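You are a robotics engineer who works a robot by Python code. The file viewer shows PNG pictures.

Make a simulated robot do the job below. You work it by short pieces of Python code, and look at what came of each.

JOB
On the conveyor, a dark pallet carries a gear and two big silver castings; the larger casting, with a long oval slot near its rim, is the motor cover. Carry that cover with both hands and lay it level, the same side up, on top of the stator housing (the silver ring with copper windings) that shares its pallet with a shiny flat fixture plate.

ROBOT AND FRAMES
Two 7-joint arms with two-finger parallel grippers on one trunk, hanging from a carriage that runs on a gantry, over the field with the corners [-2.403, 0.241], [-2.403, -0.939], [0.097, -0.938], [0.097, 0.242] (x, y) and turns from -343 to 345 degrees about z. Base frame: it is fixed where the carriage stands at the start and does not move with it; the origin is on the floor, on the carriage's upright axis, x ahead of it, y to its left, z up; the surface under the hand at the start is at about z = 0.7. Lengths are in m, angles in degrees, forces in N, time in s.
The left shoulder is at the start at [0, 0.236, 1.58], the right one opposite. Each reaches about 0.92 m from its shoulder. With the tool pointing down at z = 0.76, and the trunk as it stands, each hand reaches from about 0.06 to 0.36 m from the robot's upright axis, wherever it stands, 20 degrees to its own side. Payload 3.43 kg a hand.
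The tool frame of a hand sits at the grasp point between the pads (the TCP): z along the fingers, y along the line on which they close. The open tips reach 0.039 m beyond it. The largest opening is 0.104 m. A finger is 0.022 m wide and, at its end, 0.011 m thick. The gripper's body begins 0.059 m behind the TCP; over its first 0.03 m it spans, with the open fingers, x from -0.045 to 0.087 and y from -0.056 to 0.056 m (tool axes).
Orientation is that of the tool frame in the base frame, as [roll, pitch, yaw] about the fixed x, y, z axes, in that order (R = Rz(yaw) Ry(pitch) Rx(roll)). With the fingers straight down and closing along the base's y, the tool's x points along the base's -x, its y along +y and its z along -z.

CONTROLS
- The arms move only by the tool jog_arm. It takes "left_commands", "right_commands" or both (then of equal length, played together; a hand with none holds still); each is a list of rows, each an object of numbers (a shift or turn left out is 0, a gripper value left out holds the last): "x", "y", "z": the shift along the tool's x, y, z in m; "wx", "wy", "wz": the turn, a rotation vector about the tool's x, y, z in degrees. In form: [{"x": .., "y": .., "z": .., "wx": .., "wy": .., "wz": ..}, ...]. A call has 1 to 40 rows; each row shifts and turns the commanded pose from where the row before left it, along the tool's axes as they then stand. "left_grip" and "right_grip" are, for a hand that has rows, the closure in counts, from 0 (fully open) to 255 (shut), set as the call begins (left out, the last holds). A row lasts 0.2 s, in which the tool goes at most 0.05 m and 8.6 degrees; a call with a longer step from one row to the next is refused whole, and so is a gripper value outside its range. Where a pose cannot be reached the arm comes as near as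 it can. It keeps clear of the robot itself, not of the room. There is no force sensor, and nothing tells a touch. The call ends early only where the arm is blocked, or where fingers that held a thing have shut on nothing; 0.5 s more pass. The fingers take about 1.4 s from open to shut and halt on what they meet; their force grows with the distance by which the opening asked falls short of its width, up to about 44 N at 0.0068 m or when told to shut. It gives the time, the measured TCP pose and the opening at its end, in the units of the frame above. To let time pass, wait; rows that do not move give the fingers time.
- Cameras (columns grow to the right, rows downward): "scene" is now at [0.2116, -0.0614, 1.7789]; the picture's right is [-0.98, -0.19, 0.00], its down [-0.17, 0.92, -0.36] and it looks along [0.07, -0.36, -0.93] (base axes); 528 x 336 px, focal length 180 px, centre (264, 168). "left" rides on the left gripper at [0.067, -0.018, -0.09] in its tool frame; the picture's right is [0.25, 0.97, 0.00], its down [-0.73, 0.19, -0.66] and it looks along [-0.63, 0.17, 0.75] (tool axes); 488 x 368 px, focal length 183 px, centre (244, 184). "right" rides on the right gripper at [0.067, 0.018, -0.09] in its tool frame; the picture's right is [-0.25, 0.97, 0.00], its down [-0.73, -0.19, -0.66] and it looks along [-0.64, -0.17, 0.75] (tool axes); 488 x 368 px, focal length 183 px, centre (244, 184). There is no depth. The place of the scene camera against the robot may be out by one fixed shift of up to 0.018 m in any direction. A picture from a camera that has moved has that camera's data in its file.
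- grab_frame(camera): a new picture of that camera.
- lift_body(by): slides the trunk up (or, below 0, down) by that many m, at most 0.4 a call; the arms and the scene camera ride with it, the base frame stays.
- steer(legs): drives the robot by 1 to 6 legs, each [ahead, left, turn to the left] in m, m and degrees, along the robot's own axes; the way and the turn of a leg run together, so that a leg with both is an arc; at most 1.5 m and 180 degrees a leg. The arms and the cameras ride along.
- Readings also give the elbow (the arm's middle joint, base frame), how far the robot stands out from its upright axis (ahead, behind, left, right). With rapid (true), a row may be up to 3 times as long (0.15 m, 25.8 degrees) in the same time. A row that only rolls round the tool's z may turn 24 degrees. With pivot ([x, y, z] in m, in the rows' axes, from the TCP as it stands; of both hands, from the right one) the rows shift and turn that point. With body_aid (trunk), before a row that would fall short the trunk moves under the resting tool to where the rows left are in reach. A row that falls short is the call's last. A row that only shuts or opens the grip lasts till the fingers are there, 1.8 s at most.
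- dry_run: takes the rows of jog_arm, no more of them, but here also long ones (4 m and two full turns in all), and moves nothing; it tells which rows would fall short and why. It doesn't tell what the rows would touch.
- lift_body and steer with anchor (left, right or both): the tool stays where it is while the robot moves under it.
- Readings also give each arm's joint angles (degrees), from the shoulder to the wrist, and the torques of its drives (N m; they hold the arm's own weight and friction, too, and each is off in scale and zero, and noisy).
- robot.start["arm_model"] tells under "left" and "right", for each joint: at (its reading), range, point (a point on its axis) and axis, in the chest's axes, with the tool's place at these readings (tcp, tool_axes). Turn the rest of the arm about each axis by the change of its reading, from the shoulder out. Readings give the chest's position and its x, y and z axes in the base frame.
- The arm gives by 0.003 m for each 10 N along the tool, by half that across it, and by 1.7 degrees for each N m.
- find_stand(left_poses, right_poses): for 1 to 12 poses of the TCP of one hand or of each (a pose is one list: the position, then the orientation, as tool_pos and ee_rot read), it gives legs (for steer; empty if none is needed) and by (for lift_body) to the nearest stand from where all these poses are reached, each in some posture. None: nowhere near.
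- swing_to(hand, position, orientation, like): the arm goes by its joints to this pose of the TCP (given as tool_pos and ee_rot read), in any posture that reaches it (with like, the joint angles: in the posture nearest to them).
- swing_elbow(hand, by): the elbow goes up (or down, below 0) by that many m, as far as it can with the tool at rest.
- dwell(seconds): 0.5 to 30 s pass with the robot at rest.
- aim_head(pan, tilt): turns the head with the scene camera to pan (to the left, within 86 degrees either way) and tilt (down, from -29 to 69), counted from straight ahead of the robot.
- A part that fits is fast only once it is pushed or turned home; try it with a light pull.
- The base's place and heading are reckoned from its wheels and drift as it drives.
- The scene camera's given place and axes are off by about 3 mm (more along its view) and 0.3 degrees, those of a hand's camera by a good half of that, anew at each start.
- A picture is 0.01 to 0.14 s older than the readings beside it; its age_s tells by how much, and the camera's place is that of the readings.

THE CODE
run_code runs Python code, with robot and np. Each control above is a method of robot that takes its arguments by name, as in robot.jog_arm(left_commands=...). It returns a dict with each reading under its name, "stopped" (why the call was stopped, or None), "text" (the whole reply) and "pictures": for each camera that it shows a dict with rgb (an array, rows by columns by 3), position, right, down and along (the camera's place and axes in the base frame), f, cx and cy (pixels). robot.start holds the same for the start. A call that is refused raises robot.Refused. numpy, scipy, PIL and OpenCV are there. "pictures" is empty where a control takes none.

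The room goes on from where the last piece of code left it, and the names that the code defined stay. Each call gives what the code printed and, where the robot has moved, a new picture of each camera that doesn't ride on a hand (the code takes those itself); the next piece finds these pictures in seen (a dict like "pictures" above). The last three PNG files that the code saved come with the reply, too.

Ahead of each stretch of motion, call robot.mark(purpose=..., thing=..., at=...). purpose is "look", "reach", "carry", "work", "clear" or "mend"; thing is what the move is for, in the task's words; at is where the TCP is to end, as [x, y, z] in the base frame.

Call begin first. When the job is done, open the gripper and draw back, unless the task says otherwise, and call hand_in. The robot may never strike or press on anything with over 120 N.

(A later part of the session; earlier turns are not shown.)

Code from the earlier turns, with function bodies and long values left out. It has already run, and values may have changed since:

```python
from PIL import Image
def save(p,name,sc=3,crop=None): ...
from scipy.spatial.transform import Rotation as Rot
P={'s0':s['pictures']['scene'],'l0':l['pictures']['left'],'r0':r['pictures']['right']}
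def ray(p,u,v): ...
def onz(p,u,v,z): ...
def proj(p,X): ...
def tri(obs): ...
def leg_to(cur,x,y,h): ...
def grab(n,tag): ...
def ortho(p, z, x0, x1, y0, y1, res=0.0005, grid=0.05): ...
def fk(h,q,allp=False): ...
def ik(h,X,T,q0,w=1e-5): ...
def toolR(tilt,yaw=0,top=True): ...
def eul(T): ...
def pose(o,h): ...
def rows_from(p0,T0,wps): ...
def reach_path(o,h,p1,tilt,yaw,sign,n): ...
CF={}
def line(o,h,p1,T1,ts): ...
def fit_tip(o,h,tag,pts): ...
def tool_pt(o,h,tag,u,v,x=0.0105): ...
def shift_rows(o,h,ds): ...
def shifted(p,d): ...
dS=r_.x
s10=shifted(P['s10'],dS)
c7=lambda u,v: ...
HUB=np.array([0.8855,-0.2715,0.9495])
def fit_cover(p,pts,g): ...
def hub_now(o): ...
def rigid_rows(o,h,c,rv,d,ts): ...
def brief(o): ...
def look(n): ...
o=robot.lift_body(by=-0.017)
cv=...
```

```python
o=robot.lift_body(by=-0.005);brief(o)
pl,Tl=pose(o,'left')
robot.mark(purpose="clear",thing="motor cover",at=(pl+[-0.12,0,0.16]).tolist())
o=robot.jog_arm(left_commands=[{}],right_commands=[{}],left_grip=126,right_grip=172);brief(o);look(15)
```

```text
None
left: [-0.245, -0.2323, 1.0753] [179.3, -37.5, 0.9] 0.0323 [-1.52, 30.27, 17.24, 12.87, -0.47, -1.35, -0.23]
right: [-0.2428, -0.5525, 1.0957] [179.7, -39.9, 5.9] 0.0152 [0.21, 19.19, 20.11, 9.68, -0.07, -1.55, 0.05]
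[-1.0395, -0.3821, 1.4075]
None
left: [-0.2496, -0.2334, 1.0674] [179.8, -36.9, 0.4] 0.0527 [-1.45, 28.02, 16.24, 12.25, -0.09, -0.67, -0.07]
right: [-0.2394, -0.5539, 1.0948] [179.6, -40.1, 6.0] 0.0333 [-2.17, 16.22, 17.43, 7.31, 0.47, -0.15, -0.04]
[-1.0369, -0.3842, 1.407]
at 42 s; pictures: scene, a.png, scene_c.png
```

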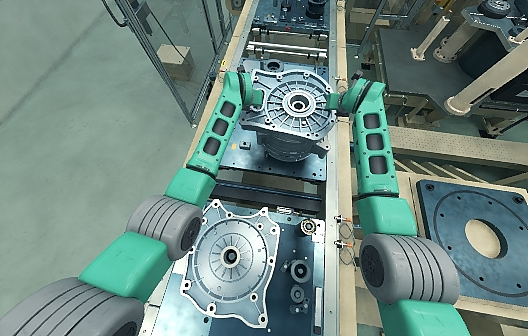

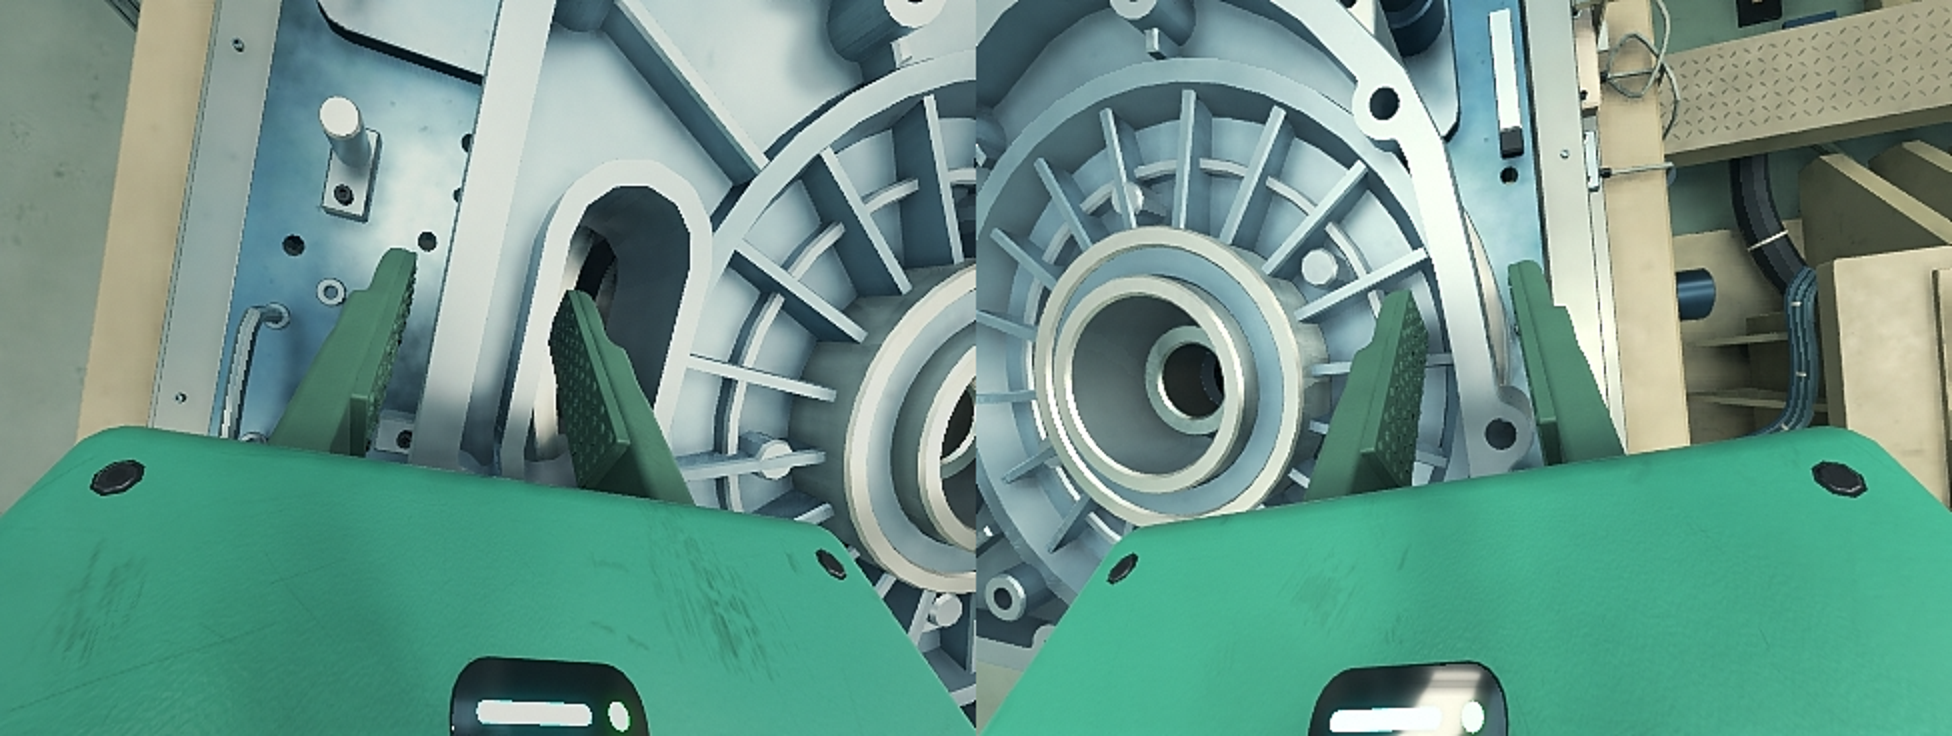

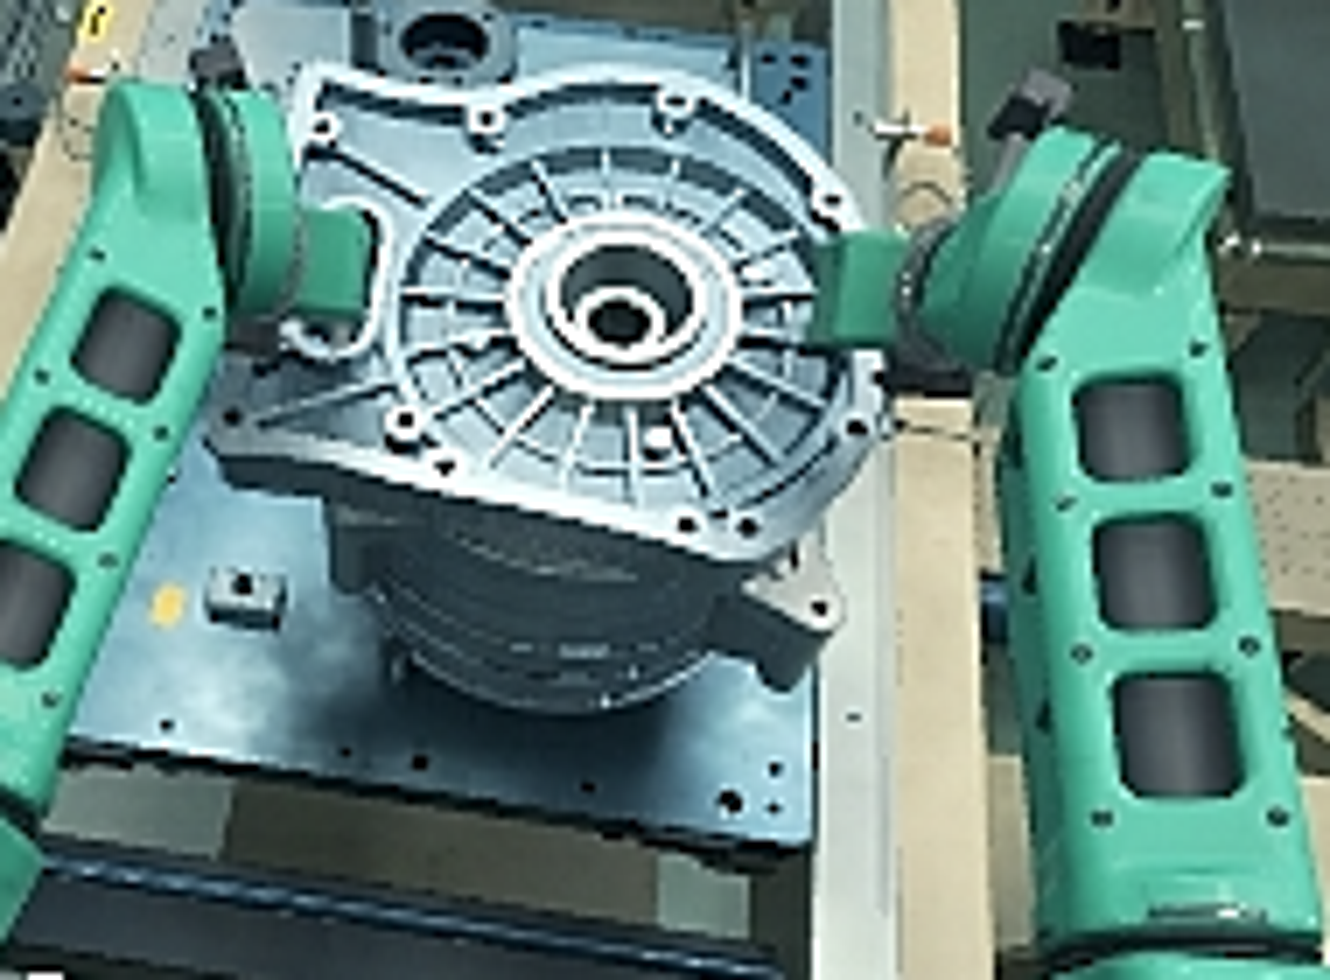

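```python
d1=[[-0.005,0,0.015],[-0.012,0,0.025],[-0.018,0,0.03]];d2=[[-0.025,0,0.025]]*4
d=robot.dry_run(left_commands=shift_rows(o,'left',d1+d2),right_commands=shift_rows(o,'right',d1+d2))['text'];print(d)
if 'every row' in d:
    o=robot.jog_arm(left_commands=shift_rows(o,'left',d1),right_commands=shift_rows(o,'right',d1))
    if not o['stopped']:
        o=robot.jog_arm(left_commands=shift_rows(o,'left',d2),right_commands=shift_rows(o,'right',d2),left_grip=0,right_grip=0)
    brief(o);look(16)
```

```text
every row is in reach
None
left: [-0.385, -0.232, 1.235] [179.9, -37.1, 0.3] 0.1036 [-1.23, 22.64, 13.72, 9.55, -0.09, -0.45, -0.17]
right: [-0.3773, -0.5547, 1.2581] [179.8, -39.5, 5.8] 0.1037 [-1.01, 15.21, 19.88, 8.4, 0.05, -0.67, 0.0]
[-1.0371, -0.3838, 1.407]
at 45 s; pictures: scene, a.png, scene_c.png
```

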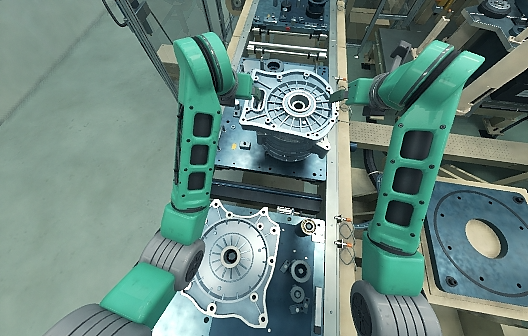

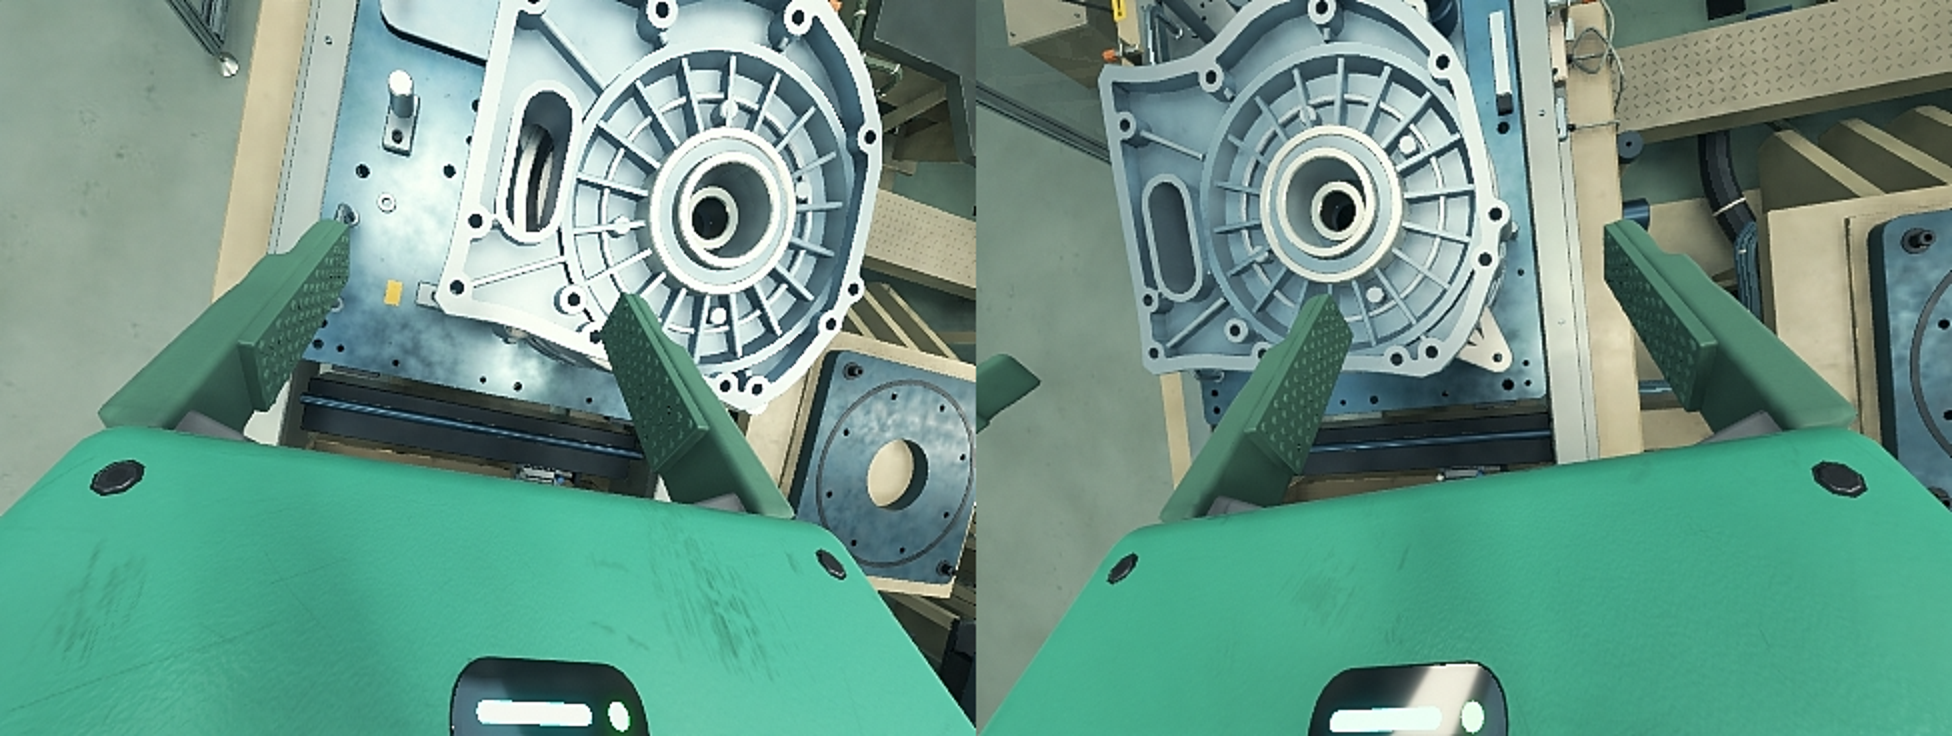

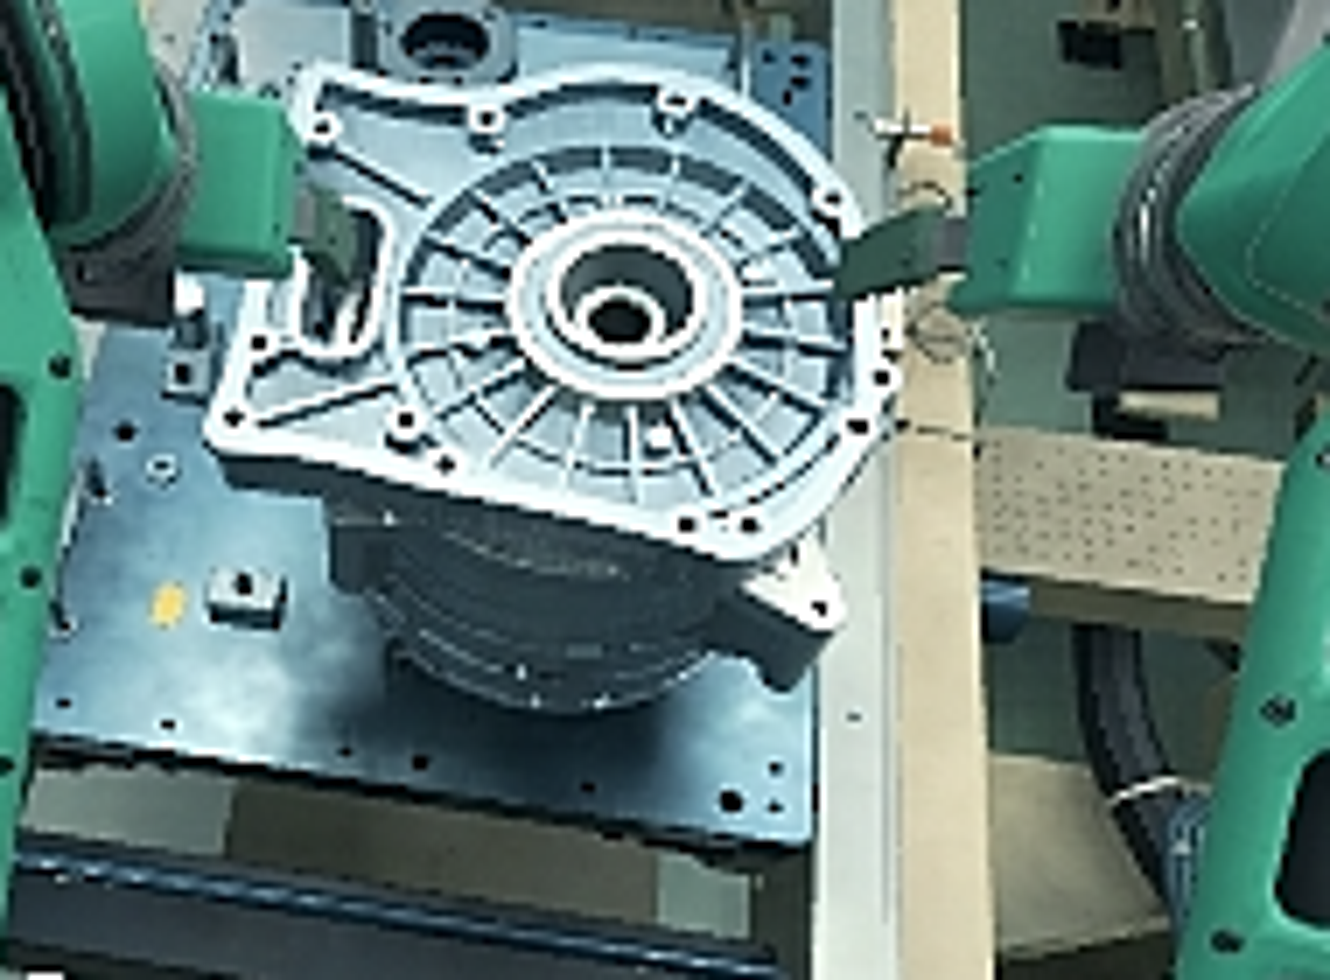

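```python
G={'h_slotnear':((475,220),(1148,300)),'h_corner':((456,287),(1154,353)),'h_far1':((661,9),(1211,77)),'h_far2':((798,18),(1321,8)),'h_r1':((869,136),(1442,62)),'h_ear':((853,289),(1495,214)),'h_r2':((831,323),(1485,259))}
A=[];B=[]
for k,(a,b) in G.items():
    X,e=tri([(P['l16'],a[0]/2,a[1]/2),(P['r16'],(b[0]-976)/2,b[1]/2)]);print(k,X,e);A.append(CF[k]);B.append(X)
A=np.array(A);B=np.array(B);R,_=Rot.align_vectors(B-B.mean(0),A-A.mean(0))
print('rot',R.as_rotvec(degrees=True),'hub',B.mean(0)+R.apply(HUB-A.mean(0)))
print('stator ear',onz(P['r16'],(1497-976)/2,358/2,1.031),onz(shifted(P['s16'],dS),*c7(820,607),1.031))
```

```text
h_slotnear [-0.2959 -0.2291  1.0733] [array([-0.1,  0.4]), array([-0.1, -0.3])]
h_corner [-0.3461 -0.2254  1.0703] [array([-0.1,  0.3]), array([-0.1, -0.2])]
h_far1 [-0.1172 -0.3302  1.0828] [array([-0.2,  0.4]), array([-0.2, -0.3])]
h_far2 [-0.0889 -0.439   1.0865] [array([-0.2,  0.3]), array([-0.1, -0.3])]
h_r1 [-0.1494 -0.532   1.0834] [array([-0.4,  0.4]), array([-0.1, -0.5])]
h_ear [-0.2697 -0.5615  1.0784] [array([-0.1,  0.2]), array([-0. , -0.3])]
h_r2 [-0.3026 -0.5502  1.0767] [array([-0.2,  0.4]), array([-0.1, -0.5])]
rot [-0.6549 -3.0931 -1.0002] hub [-0.2386 -0.4224  1.0783]
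stator ear [-0.3832 -0.5491  1.031 ] [-0.3869 -0.547   1.031 ]
at 45 s; pictures: none, as the robot has not moved
```

Request:
hand_in()

```text
Handed in.
```

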